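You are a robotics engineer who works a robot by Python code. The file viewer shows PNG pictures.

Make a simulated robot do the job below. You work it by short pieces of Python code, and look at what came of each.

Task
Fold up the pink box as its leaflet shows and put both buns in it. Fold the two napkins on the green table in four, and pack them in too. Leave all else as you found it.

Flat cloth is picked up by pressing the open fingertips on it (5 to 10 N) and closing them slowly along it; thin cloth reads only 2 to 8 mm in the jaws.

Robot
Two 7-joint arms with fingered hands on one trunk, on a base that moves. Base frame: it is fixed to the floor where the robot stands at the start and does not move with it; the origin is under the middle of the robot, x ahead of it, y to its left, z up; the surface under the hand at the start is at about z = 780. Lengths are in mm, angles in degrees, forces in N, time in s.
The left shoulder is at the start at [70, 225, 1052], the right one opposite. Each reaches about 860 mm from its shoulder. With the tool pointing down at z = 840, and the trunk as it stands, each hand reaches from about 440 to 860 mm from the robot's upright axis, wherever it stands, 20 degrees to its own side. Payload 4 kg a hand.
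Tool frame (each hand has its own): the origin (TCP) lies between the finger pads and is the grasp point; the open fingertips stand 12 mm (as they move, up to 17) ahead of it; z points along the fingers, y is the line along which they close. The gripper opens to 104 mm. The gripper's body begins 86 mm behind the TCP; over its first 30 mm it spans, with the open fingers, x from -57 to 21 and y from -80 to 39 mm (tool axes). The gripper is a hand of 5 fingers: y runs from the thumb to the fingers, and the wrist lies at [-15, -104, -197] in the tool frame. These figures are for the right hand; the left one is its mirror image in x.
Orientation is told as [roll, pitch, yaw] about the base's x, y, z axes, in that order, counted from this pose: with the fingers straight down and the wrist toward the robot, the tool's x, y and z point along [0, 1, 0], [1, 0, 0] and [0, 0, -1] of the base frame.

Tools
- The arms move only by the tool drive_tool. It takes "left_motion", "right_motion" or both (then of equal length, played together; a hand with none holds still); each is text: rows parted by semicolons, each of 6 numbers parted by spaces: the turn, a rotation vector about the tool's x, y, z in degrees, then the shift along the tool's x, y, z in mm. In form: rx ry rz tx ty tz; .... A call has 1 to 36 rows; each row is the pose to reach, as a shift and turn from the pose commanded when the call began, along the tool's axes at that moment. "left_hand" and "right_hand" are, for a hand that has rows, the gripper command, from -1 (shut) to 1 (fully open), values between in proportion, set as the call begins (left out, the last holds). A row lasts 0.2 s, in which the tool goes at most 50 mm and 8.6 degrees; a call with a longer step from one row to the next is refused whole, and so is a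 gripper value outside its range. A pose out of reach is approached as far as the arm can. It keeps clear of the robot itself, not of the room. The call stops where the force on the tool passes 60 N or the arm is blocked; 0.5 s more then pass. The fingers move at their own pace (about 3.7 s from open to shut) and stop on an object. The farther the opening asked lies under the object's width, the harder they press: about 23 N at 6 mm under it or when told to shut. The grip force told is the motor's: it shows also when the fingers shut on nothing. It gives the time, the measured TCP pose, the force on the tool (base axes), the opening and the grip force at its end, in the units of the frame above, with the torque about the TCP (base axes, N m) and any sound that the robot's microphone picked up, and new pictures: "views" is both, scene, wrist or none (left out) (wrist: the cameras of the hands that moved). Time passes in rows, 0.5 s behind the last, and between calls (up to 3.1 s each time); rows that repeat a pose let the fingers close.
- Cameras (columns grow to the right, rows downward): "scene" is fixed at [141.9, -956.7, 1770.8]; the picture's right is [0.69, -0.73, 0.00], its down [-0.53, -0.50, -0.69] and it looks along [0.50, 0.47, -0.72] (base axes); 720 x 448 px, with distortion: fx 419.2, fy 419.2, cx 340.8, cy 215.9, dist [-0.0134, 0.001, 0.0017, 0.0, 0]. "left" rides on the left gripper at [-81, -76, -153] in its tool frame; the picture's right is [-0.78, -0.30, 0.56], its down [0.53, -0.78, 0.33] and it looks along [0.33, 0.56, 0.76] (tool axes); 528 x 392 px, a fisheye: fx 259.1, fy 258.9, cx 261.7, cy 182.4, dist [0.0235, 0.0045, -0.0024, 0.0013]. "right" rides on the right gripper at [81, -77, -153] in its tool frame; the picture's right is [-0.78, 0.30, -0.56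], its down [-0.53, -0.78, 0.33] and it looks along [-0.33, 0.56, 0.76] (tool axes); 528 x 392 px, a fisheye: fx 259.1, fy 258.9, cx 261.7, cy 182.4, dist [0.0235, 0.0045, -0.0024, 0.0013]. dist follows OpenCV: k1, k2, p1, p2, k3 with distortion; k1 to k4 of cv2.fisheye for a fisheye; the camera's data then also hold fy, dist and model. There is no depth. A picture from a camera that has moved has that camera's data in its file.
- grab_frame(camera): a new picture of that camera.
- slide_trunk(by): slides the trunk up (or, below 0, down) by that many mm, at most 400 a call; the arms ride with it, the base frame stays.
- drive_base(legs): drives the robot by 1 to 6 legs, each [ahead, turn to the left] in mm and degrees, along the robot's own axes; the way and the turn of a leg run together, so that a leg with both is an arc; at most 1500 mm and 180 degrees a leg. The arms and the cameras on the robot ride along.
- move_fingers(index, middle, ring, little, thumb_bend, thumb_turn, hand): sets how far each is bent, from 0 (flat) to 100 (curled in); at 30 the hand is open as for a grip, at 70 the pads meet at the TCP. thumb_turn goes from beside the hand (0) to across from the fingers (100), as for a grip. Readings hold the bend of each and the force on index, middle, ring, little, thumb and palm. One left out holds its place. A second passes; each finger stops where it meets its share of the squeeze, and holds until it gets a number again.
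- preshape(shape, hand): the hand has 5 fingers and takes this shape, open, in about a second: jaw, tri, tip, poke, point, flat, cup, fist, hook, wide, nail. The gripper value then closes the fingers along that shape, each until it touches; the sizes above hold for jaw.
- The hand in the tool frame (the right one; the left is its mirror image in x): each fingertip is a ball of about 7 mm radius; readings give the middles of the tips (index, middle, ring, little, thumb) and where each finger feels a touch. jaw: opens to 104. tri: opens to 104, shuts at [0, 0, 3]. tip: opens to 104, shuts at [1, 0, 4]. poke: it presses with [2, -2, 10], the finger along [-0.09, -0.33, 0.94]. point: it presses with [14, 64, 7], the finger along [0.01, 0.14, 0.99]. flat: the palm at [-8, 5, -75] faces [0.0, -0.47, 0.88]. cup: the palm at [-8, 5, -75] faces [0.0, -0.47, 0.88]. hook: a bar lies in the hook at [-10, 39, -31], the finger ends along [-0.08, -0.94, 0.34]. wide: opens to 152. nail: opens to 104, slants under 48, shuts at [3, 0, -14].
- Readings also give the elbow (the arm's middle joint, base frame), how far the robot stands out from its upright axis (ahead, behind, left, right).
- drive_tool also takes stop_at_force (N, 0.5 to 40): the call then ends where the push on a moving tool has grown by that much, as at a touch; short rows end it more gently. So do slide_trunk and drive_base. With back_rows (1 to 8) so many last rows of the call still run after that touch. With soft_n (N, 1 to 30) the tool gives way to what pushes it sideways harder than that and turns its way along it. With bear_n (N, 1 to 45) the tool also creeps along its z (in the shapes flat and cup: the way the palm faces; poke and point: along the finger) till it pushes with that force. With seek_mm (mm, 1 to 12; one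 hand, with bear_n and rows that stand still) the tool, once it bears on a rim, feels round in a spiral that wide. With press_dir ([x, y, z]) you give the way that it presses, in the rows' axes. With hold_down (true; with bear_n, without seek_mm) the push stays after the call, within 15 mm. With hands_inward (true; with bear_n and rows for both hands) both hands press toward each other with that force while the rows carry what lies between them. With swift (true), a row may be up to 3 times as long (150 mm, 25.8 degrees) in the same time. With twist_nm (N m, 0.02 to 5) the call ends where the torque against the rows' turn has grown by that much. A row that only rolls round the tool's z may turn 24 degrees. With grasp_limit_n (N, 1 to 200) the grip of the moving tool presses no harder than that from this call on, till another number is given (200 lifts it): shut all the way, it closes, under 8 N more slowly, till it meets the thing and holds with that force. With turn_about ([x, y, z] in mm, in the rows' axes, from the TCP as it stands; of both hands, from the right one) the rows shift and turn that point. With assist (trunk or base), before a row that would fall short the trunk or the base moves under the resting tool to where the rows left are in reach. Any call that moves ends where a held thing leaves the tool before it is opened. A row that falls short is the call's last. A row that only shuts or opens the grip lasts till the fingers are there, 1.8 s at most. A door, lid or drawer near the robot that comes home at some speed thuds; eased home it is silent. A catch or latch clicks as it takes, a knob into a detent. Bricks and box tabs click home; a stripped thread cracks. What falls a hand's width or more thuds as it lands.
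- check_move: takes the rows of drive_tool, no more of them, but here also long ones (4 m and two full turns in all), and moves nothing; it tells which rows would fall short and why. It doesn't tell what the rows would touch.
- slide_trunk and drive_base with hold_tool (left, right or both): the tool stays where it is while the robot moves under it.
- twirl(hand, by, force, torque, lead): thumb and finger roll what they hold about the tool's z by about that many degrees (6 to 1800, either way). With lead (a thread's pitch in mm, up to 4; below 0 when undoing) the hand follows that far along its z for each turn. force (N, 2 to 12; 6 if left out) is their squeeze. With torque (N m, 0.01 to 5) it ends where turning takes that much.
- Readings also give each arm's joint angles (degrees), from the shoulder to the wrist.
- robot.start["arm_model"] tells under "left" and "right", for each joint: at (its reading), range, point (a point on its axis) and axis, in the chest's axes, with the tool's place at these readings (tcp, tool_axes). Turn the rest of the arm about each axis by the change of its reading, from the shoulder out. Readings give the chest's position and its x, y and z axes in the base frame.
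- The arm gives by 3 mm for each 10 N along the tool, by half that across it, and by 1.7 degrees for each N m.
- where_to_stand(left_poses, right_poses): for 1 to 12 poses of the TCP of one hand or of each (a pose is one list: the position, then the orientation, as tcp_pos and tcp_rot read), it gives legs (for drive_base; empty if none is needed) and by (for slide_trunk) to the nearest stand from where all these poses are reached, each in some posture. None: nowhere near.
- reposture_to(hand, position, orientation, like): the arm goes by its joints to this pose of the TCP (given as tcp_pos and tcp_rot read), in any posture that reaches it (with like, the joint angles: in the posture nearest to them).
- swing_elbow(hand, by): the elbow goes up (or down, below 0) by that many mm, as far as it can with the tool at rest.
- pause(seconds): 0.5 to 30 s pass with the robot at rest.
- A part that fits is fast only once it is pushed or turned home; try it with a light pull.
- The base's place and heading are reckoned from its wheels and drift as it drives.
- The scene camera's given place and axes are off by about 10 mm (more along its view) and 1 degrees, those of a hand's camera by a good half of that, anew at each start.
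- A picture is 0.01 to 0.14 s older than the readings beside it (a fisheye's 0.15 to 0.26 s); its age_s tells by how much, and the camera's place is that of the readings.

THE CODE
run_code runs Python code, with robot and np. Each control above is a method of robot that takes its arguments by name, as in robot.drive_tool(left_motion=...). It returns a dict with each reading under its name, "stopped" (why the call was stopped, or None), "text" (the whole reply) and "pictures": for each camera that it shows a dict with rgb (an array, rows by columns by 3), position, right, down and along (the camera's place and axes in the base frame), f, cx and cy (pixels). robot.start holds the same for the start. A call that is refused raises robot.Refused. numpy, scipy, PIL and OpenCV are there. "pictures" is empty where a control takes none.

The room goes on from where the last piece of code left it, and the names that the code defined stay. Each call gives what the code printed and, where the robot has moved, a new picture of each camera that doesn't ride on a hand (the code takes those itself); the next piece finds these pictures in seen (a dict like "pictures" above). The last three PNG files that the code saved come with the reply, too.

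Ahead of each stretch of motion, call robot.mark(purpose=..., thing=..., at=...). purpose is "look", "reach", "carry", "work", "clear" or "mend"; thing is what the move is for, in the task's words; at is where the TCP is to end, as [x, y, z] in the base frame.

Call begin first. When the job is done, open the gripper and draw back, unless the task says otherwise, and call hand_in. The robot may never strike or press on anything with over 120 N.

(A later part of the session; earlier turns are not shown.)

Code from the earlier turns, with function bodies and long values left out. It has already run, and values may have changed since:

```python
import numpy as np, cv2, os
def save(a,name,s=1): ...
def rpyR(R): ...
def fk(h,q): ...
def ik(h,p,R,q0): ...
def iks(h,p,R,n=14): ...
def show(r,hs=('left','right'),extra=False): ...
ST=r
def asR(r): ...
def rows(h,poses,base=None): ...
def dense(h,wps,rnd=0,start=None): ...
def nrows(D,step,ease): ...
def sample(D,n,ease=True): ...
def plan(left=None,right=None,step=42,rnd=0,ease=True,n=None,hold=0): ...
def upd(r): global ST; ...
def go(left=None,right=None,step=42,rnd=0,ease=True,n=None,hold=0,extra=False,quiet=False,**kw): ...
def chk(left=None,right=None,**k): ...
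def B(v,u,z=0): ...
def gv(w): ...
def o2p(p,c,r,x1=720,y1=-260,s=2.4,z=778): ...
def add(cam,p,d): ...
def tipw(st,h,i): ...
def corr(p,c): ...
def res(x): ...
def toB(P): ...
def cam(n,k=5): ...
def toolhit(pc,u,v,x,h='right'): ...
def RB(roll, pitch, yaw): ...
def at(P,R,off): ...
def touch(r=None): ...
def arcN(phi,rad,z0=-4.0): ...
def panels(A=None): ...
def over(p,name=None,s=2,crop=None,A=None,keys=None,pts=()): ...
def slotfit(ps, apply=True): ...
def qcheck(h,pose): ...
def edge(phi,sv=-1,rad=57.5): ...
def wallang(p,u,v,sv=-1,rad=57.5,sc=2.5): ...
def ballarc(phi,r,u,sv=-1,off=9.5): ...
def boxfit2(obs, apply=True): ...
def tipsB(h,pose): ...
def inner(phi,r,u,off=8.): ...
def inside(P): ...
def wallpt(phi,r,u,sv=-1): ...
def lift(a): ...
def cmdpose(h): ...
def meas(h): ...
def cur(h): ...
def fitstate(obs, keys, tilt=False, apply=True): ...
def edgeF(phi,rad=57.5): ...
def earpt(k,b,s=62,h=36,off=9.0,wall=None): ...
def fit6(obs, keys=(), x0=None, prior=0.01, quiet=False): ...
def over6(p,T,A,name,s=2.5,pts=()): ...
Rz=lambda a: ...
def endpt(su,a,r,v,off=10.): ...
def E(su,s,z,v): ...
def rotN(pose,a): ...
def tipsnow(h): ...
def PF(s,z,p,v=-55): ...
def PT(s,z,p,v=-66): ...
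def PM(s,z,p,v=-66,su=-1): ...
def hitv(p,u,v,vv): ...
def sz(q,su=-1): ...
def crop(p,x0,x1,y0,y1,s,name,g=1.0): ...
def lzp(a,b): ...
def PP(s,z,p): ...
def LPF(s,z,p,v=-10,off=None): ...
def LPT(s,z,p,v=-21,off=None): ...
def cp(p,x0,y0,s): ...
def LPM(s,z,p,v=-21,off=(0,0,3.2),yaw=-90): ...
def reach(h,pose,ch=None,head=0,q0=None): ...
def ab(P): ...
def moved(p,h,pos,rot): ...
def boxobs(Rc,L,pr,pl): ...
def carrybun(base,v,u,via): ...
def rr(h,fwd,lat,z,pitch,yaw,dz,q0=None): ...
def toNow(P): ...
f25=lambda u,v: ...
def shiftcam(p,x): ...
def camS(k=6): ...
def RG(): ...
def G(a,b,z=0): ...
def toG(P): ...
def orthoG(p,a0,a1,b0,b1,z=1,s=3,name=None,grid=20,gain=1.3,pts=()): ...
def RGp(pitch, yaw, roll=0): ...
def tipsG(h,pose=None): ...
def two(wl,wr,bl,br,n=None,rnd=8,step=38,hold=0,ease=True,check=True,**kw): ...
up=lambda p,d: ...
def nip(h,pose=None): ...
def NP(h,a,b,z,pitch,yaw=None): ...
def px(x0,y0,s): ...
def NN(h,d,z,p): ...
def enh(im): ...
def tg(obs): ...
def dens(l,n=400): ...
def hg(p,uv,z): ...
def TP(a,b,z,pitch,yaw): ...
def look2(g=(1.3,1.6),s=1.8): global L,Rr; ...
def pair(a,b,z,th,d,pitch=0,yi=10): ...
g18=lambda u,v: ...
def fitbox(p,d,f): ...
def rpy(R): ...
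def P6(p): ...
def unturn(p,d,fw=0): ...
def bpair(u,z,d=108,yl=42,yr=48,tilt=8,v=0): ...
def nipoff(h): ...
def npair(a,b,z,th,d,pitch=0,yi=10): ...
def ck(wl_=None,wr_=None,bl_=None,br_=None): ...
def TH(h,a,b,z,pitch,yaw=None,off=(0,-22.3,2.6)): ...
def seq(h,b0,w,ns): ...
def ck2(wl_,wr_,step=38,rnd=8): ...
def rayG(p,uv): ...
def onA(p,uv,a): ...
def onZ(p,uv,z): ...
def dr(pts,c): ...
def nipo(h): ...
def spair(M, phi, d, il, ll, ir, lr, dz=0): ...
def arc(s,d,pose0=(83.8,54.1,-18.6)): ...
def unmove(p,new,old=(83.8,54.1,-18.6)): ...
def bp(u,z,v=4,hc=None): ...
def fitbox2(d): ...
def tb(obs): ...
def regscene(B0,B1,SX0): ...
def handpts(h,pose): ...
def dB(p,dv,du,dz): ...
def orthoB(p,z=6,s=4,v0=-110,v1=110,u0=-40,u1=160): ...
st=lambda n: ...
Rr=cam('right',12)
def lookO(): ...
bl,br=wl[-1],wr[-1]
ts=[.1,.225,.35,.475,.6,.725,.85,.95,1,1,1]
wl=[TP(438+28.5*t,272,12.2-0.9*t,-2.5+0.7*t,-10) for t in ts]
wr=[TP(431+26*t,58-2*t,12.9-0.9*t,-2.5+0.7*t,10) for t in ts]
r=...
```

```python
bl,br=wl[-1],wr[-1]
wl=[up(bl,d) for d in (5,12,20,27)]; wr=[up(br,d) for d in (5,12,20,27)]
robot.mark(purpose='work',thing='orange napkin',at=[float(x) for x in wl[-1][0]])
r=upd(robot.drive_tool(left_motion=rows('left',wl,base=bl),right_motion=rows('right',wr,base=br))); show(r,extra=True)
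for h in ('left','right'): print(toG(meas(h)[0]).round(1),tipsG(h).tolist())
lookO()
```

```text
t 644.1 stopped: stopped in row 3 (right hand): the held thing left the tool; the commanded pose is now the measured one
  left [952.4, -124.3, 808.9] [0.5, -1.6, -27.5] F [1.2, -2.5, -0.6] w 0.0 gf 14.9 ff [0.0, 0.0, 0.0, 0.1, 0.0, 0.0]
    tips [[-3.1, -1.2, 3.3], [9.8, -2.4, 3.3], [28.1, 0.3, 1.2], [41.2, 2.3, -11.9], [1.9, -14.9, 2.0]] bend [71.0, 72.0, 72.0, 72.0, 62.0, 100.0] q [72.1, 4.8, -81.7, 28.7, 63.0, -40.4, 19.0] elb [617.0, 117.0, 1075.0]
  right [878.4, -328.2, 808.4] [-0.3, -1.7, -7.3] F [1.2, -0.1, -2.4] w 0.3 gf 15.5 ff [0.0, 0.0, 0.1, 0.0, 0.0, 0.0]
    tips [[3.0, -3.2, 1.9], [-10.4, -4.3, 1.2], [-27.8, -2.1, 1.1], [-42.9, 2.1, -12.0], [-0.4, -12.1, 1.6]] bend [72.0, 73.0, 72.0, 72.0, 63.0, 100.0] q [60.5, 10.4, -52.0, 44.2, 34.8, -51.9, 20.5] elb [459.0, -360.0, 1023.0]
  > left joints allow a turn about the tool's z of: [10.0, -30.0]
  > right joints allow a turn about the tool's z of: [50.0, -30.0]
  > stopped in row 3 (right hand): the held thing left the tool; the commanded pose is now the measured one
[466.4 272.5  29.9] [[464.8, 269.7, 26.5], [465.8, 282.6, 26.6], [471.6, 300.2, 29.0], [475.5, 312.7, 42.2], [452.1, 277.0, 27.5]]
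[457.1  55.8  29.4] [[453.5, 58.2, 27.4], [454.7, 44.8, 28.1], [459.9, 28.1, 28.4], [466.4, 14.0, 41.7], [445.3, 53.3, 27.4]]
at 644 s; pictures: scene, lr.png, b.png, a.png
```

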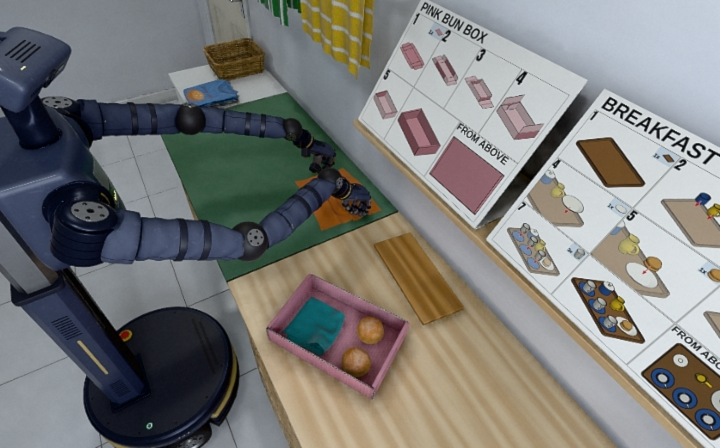

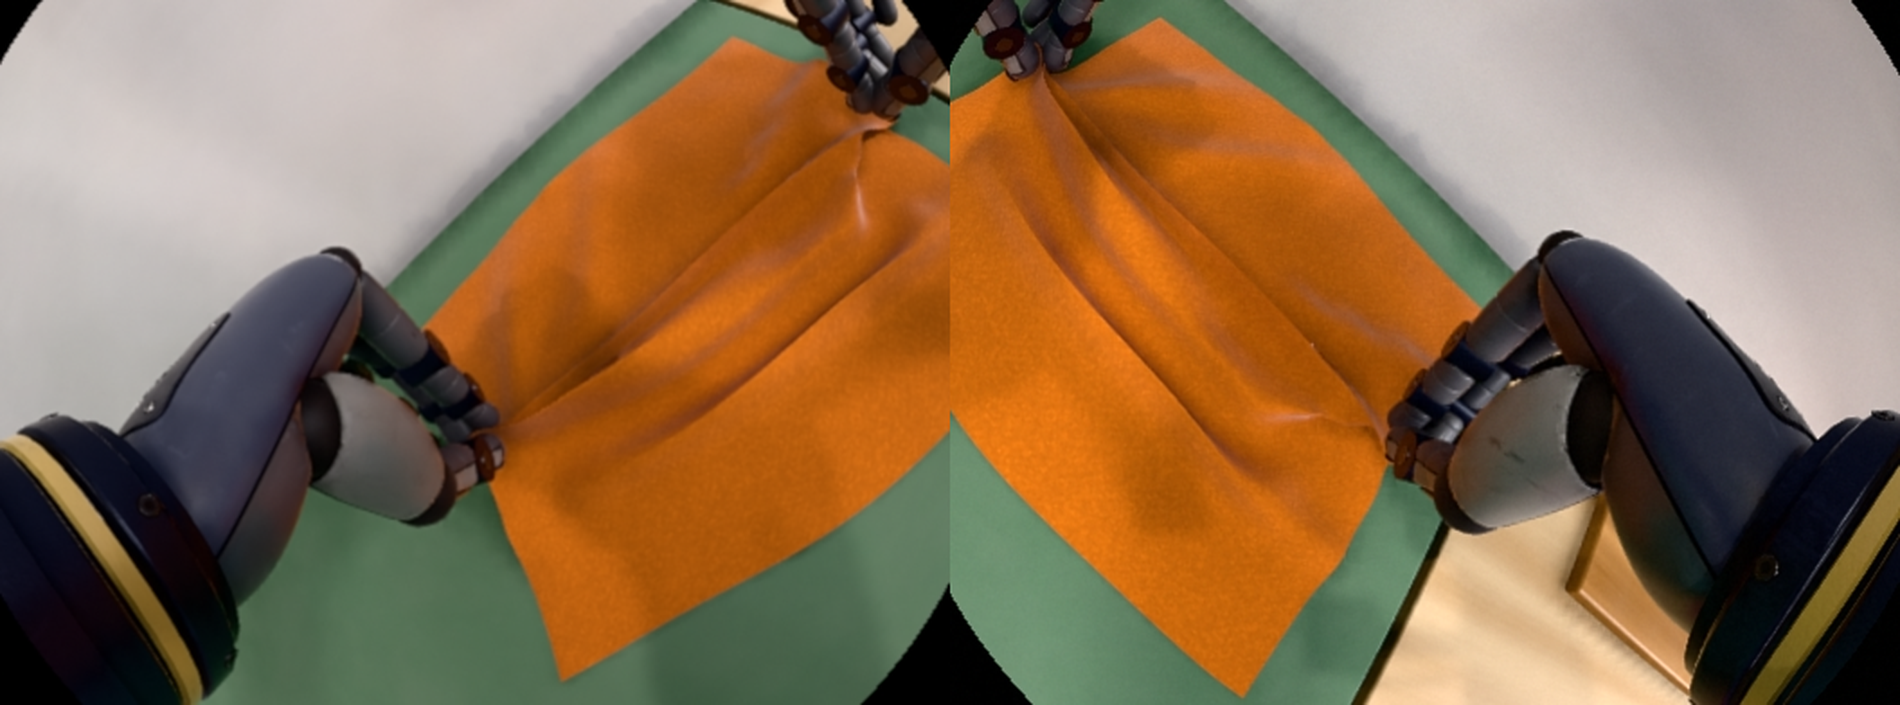

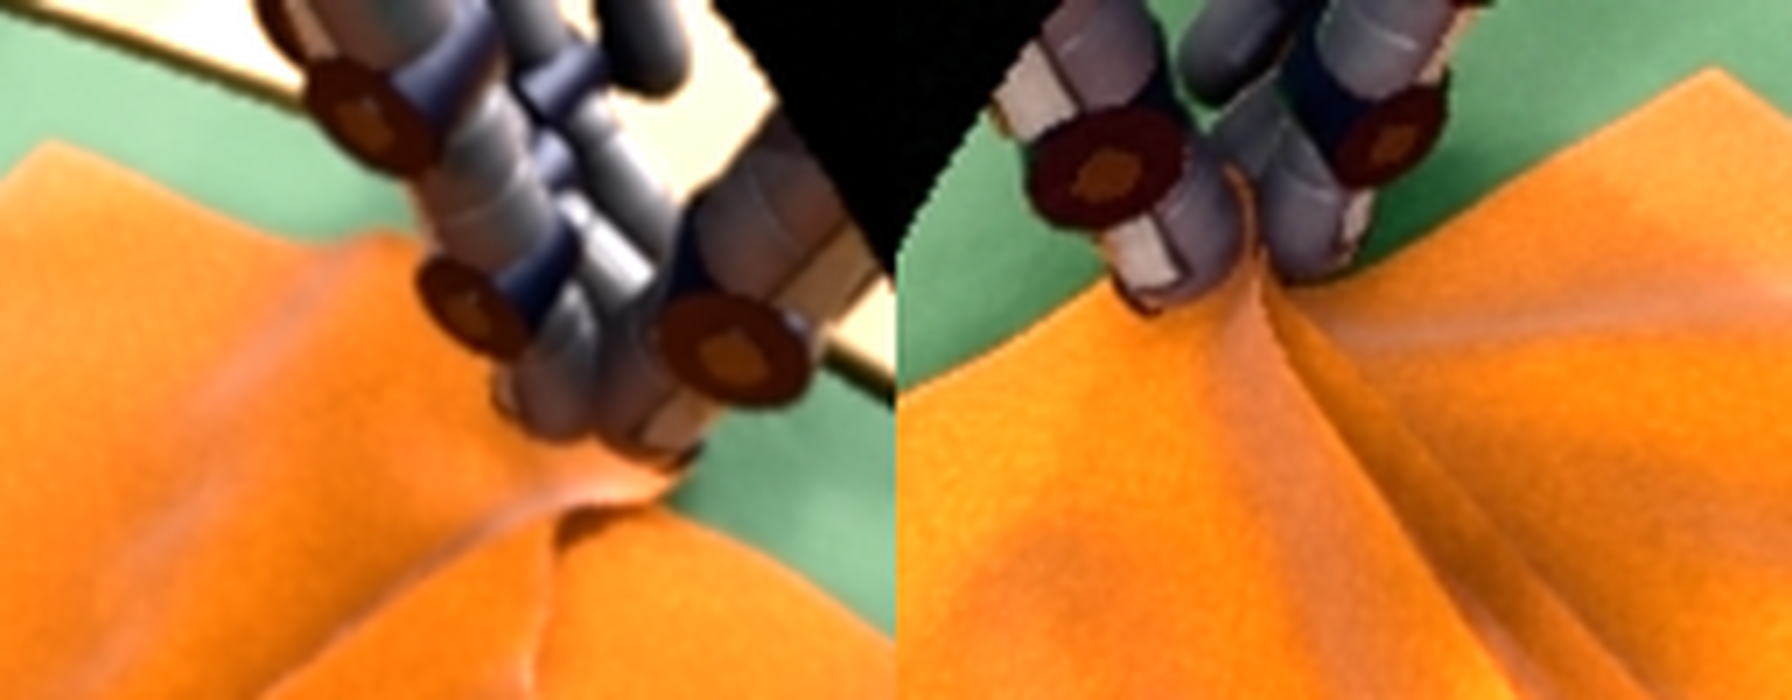

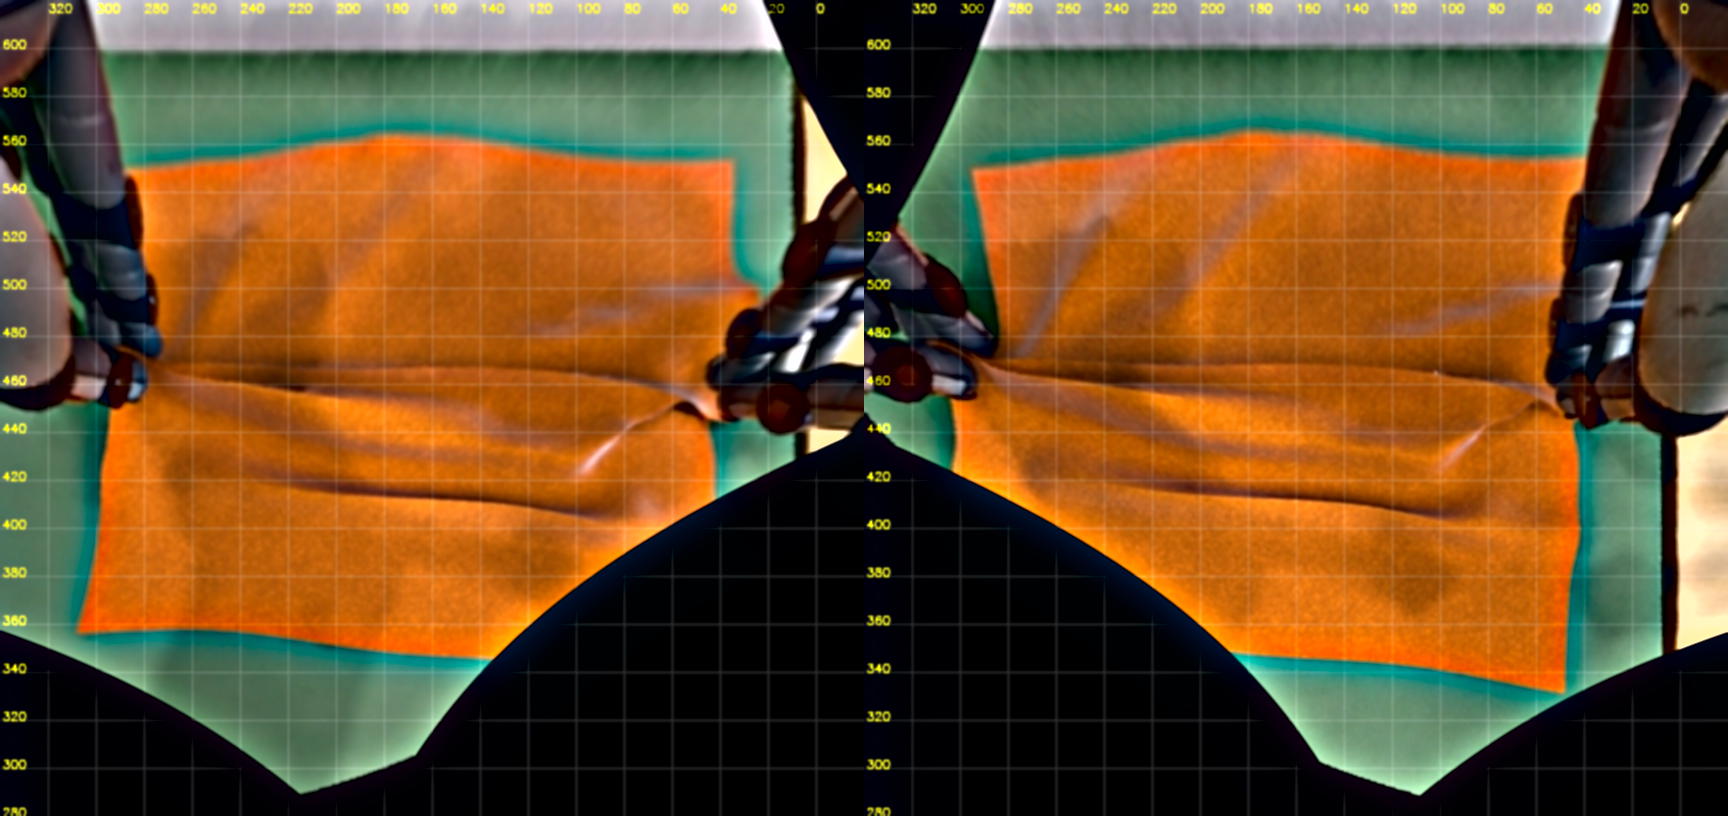

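```python
br=meas('right'); F0=ST['right_wrist_force']
wr=[TP(a,b,z,p,10) for a,b,z,p in [(456,56.5,30,-1.4),(453,58,30,-1),(451,60,28,-.6),(449.5,61,25,-.45),(449,61,20,-.45),(449,61,15,-.45),(449,61,12,-.45),(449,61,11,-.45)]]
robot.mark(purpose='mend',thing='orange napkin',at=[float(x) for x in wr[-1][0]])
r=upd(robot.drive_tool(right_motion=rows('right',wr,base=br),right_hand=gv(31))); show(r,extra=True)
for h in ('right',): print(toG(meas(h)[0]).round(1),tipsG(h).tolist(),r['right_moment'])
lookO()
```

```text
t 646.2 stopped: None
  left [951.9, -124.3, 809.4] [0.4, -1.6, -27.4] F [0.7, -2.5, 1.2] w 0.0 gf 15.0 ff [0.0, 0.1, 0.1, 0.0, 0.1, 0.0]
    tips [[-3.1, -1.2, 3.3], [9.8, -2.4, 3.3], [28.1, 0.3, 1.2], [41.2, 2.3, -11.9], [1.9, -14.9, 2.0]] bend [71.0, 72.0, 72.0, 72.0, 62.0, 100.0] q [72.1, 4.6, -81.6, 28.5, 63.2, -40.4, 18.8] elb [617.0, 116.0, 1075.0]
  right [872.5, -320.1, 793.4] [0.0, -0.8, -7.2] F [-0.4, 0.6, 4.8] w 30.6 gf 0.1 ff [0.1, 0.0, 0.0, 0.1, 0.0, 0.0]
    tips [[6.2, 21.5, 4.1], [-10.7, 23.0, 4.7], [-27.9, 22.3, 0.2], [-42.7, 24.9, -11.9], [0.0, -24.4, 3.4]] bend [58.0, 58.0, 58.0, 58.0, 58.0, 100.0] q [59.2, 9.7, -52.0, 43.8, 34.3, -51.4, 21.0] elb [457.0, -356.0, 1016.0]
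  > right joints allow a turn about the tool's z of: [50.0, -30.0]
[449.   61.8  14.4] [[469.1, 71.7, 10.6], [473.6, 55.4, 10.0], [475.9, 38.3, 14.5], [481.0, 24.2, 26.6], [425.1, 57.4, 10.7]] [-0.01, 0.33, 0.0]
at 646 s; pictures: scene, lr.png, b.png, a.png
```

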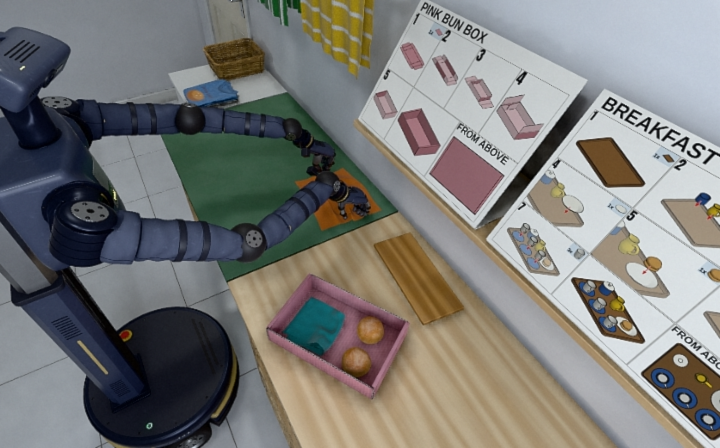

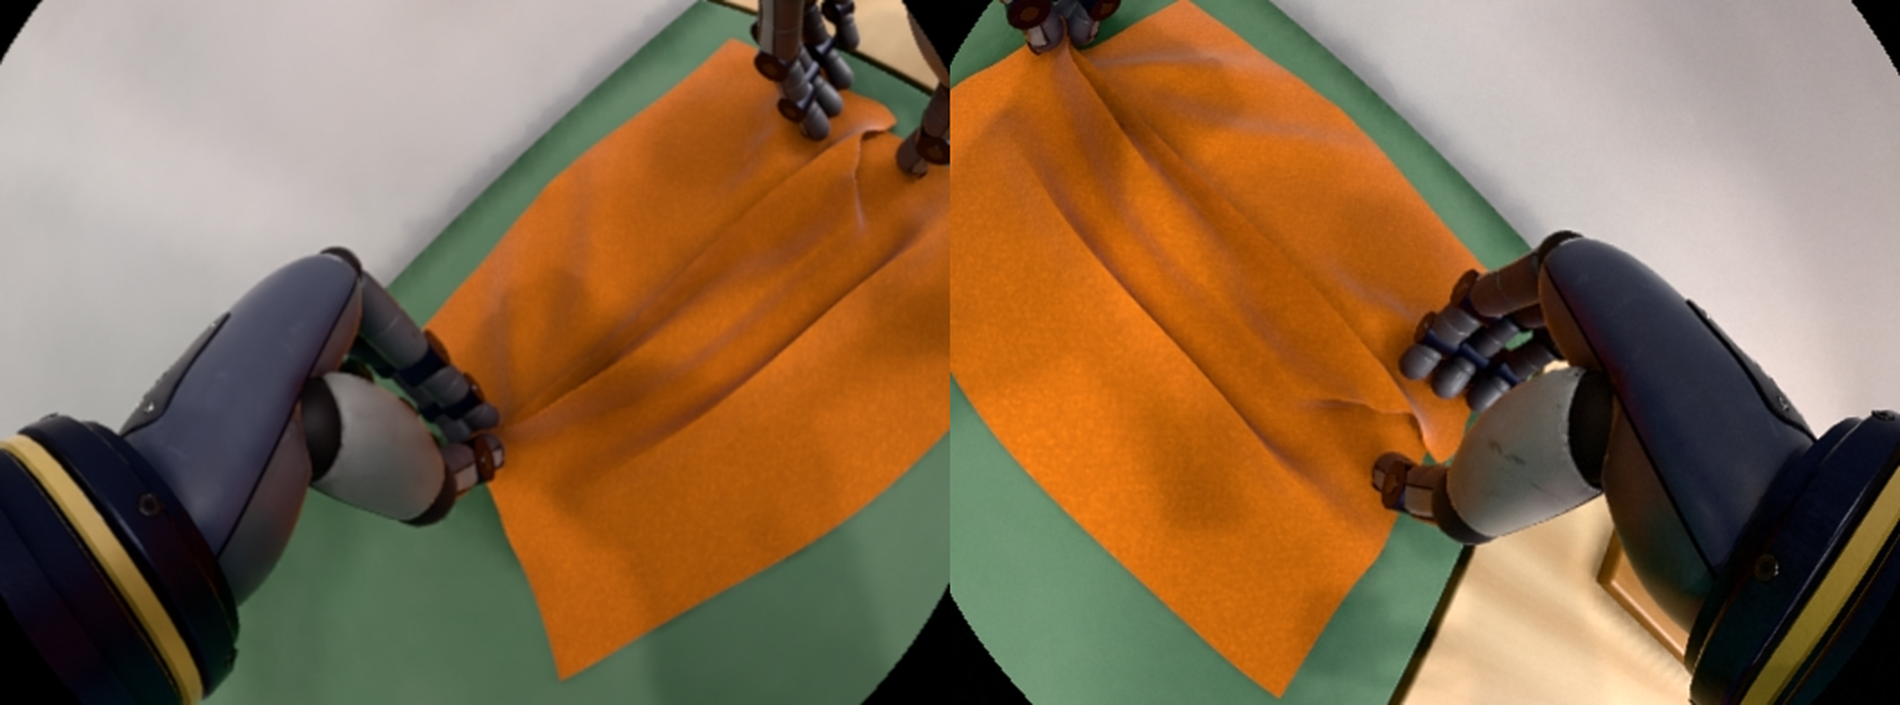

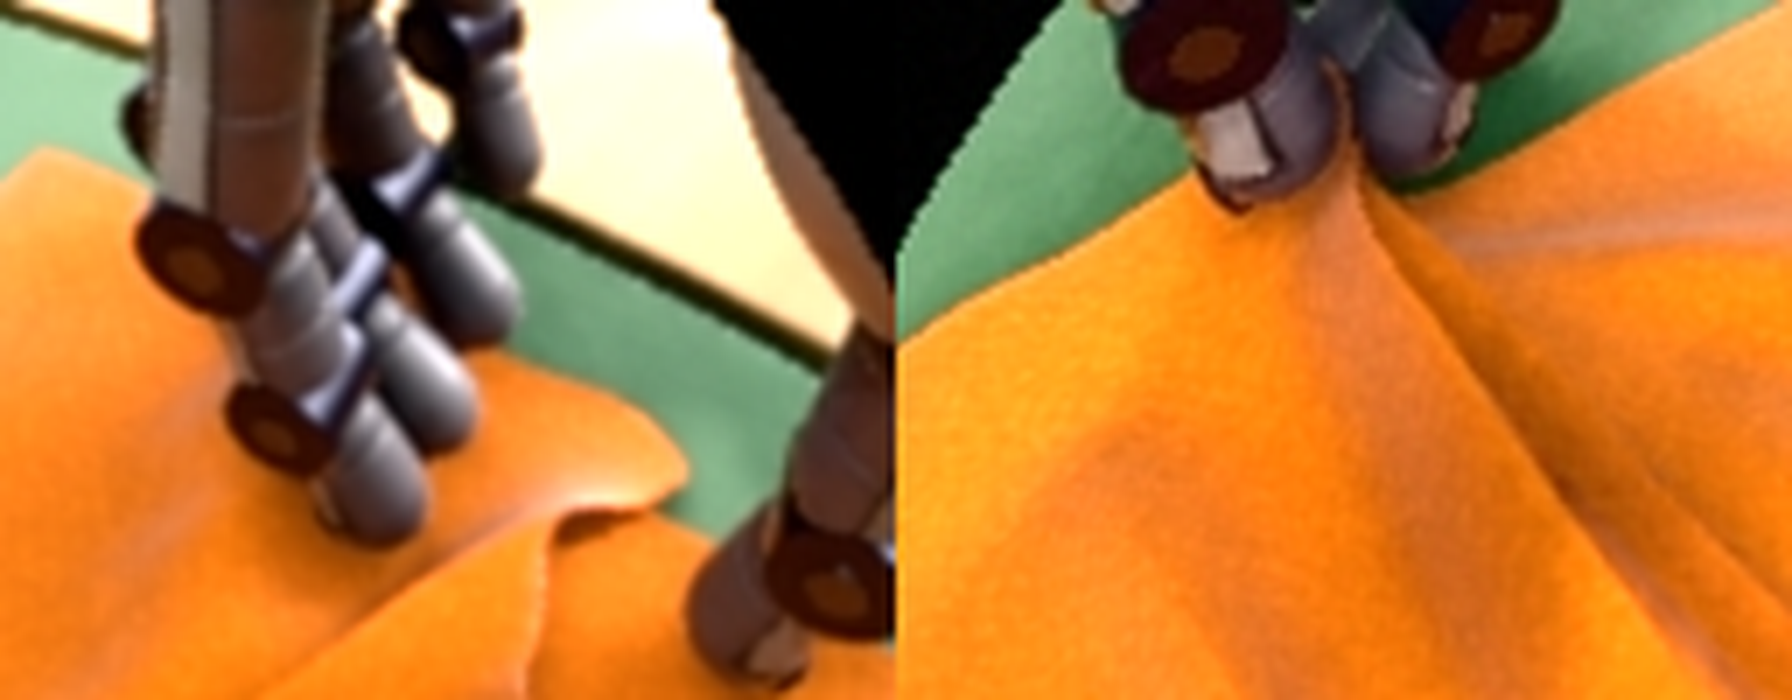

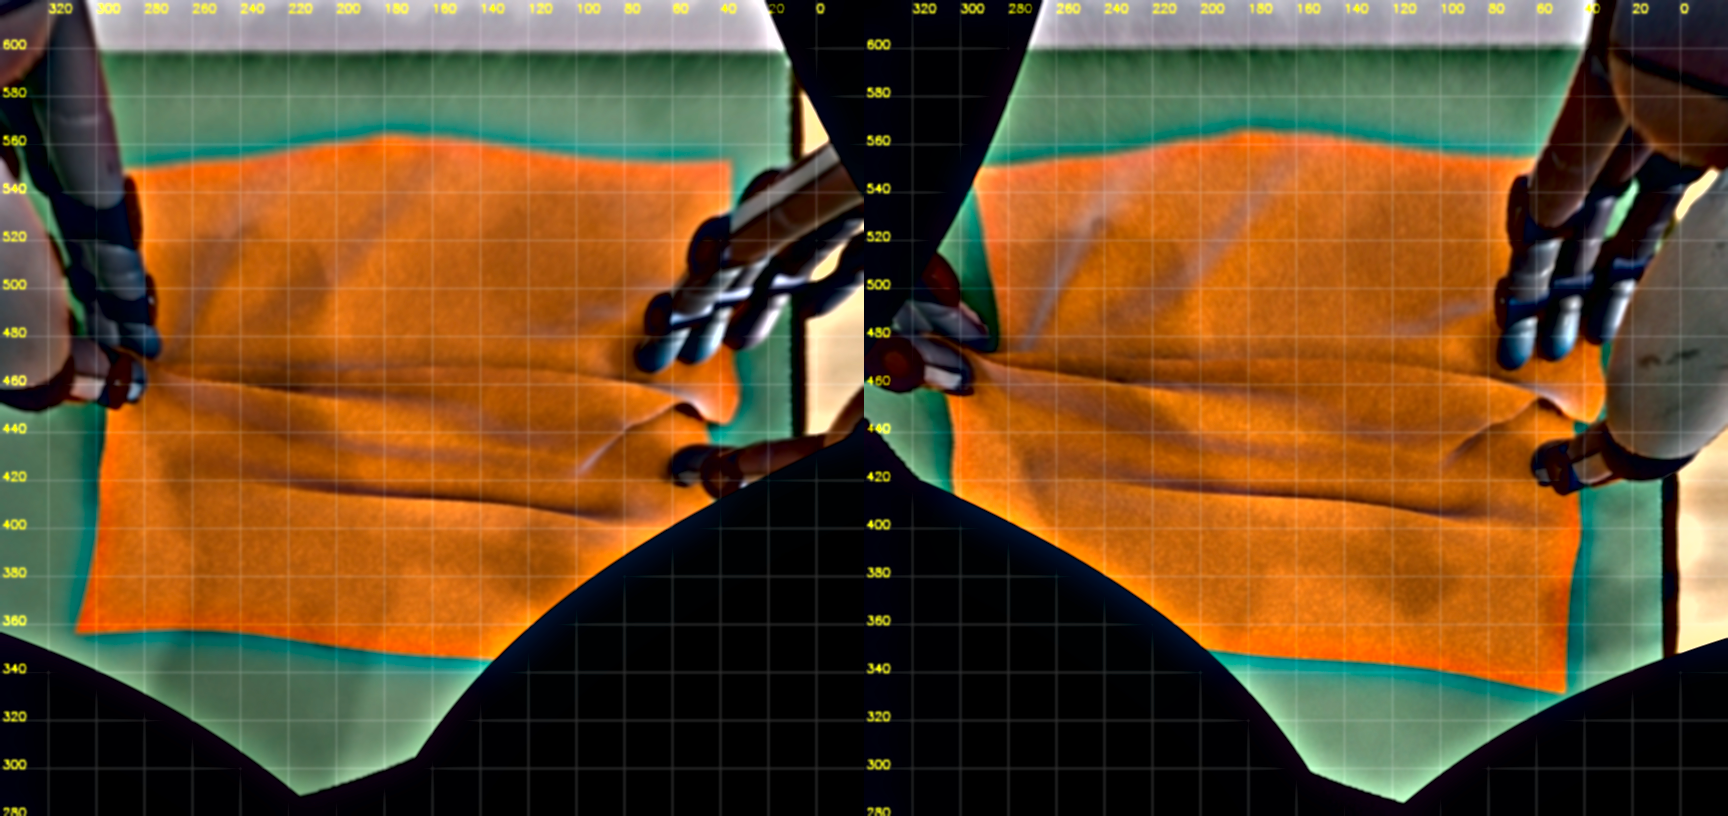

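```python
br=wr[-1]
wr=[TP(449,61,z,p,10) for z,p in [(10.8,-.7),(10.6,-.75),(10.5,-.75),(10.5,-.75),(10.7,-.75),(11.2,-.75),(11.6,-.75)]]
robot.mark(purpose='work',thing='orange napkin',at=[float(x) for x in wr[-1][0]])
r=upd(robot.drive_tool(right_motion=rows('right',wr,base=br),right_hand=-1,grasp_limit_n=15)); show(r,('right',),extra=True)
for h in ('right',): print(toG(meas(h)[0]).round(1),tipsG(h).tolist(),r['right_moment'])
lookO()
```

```text
t 648.2 stopped: None
  right [873.9, -320.3, 793.5] [0.0, -1.1, -7.2] F [3.5, 0.6, 3.7] w 0.0 gf 15.0 ff [0.1, 0.1, 0.0, 0.0, 0.0, 0.0]
    tips [[7.6, -0.4, 3.5], [-10.8, 0.4, 3.4], [-28.6, -0.6, 0.5], [-42.7, 2.2, -11.8], [-0.1, -11.8, 2.4]] bend [71.0, 72.0, 71.0, 72.0, 65.0, 100.0] q [59.2, 9.7, -52.0, 43.8, 34.2, -51.2, 21.0] elb [457.0, -356.0, 1016.0]
  > right joints allow a turn about the tool's z of: [50.0, -30.0]
[450.4  62.   14.5] [[448.7, 69.4, 11.0], [452.8, 51.5, 11.1], [454.9, 33.8, 14.0], [460.0, 20.3, 26.3], [438.9, 59.8, 11.9]] [-0.19, 0.26, -0.2]
at 650 s; pictures: scene, lr.png, b.png, a.png
```

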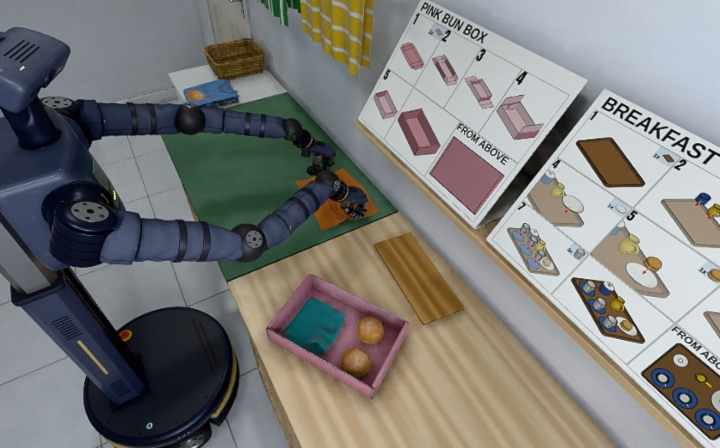

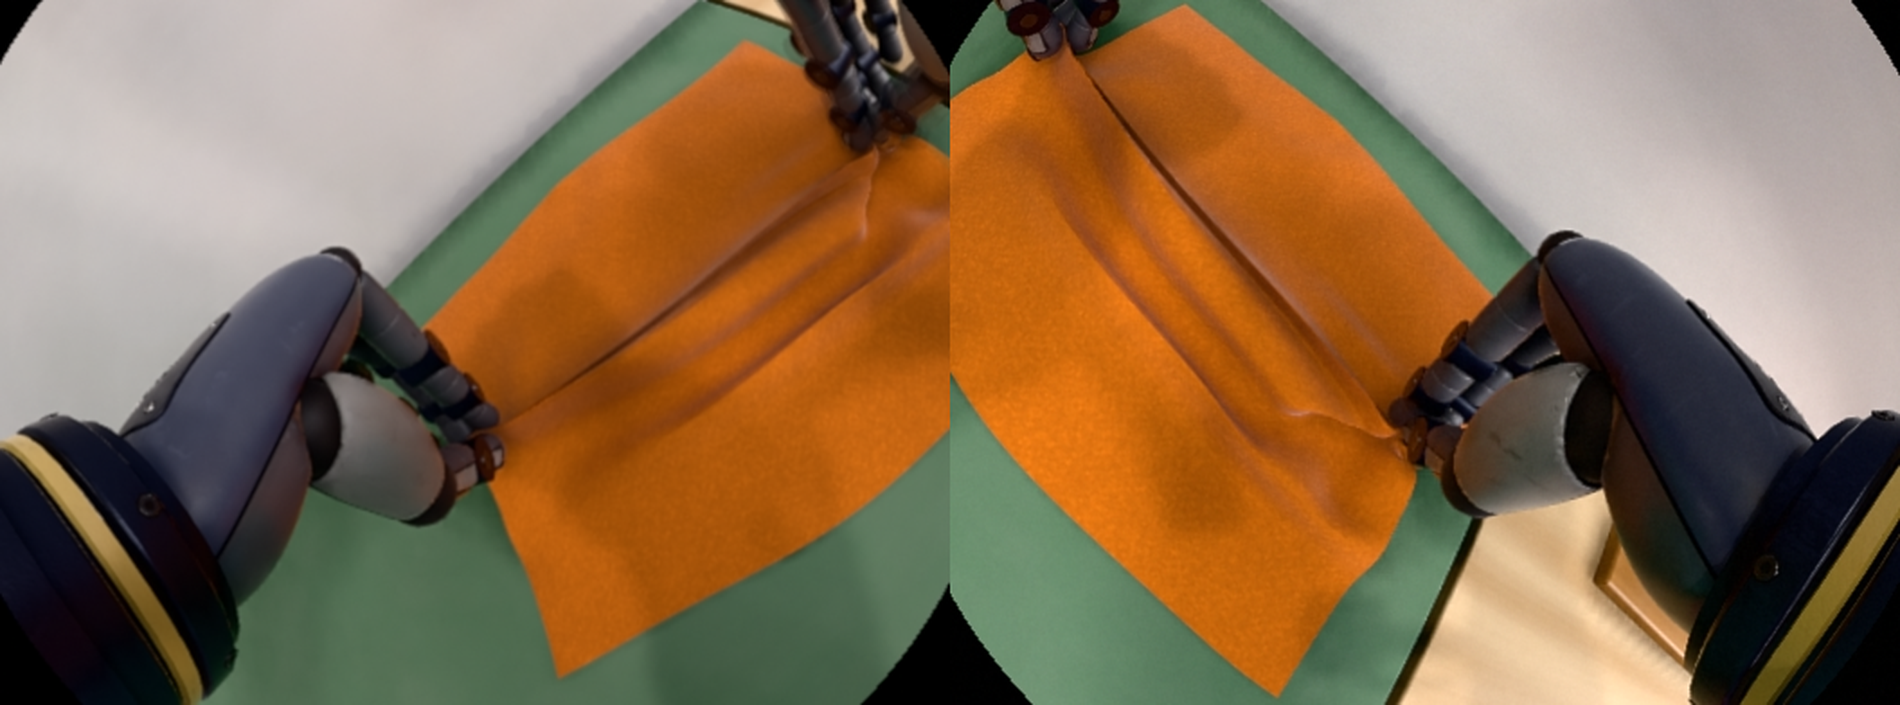

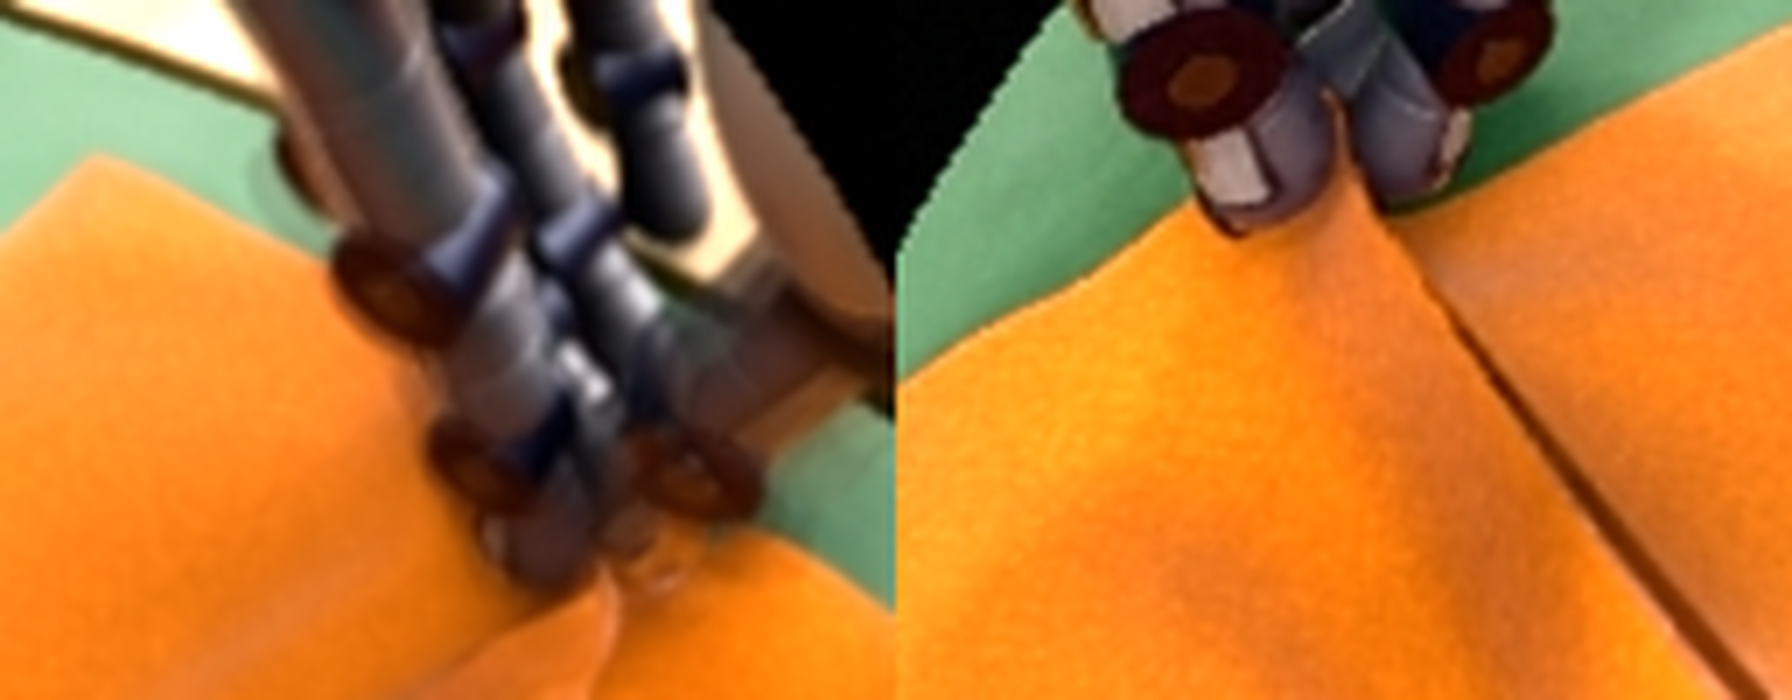

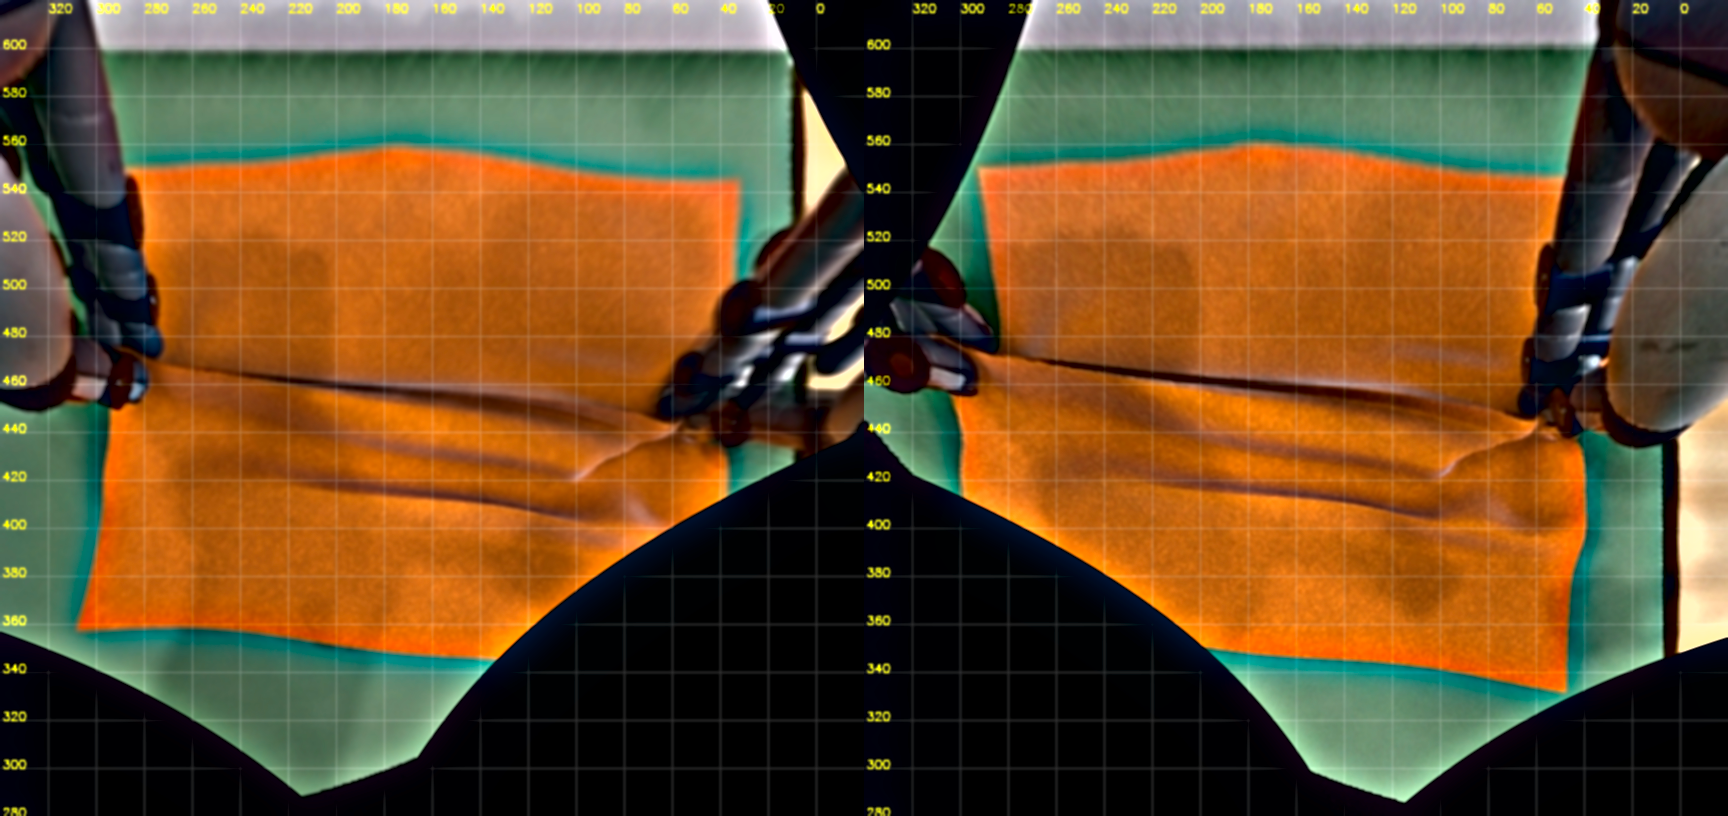

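```python
lookO()
a=np.clip(Rr['rgb'][190:290,200:320]*2.0,0,255); save(a,'c.png',8)
```

```text
at 650 s; pictures: b.png, a.png, c.png
```

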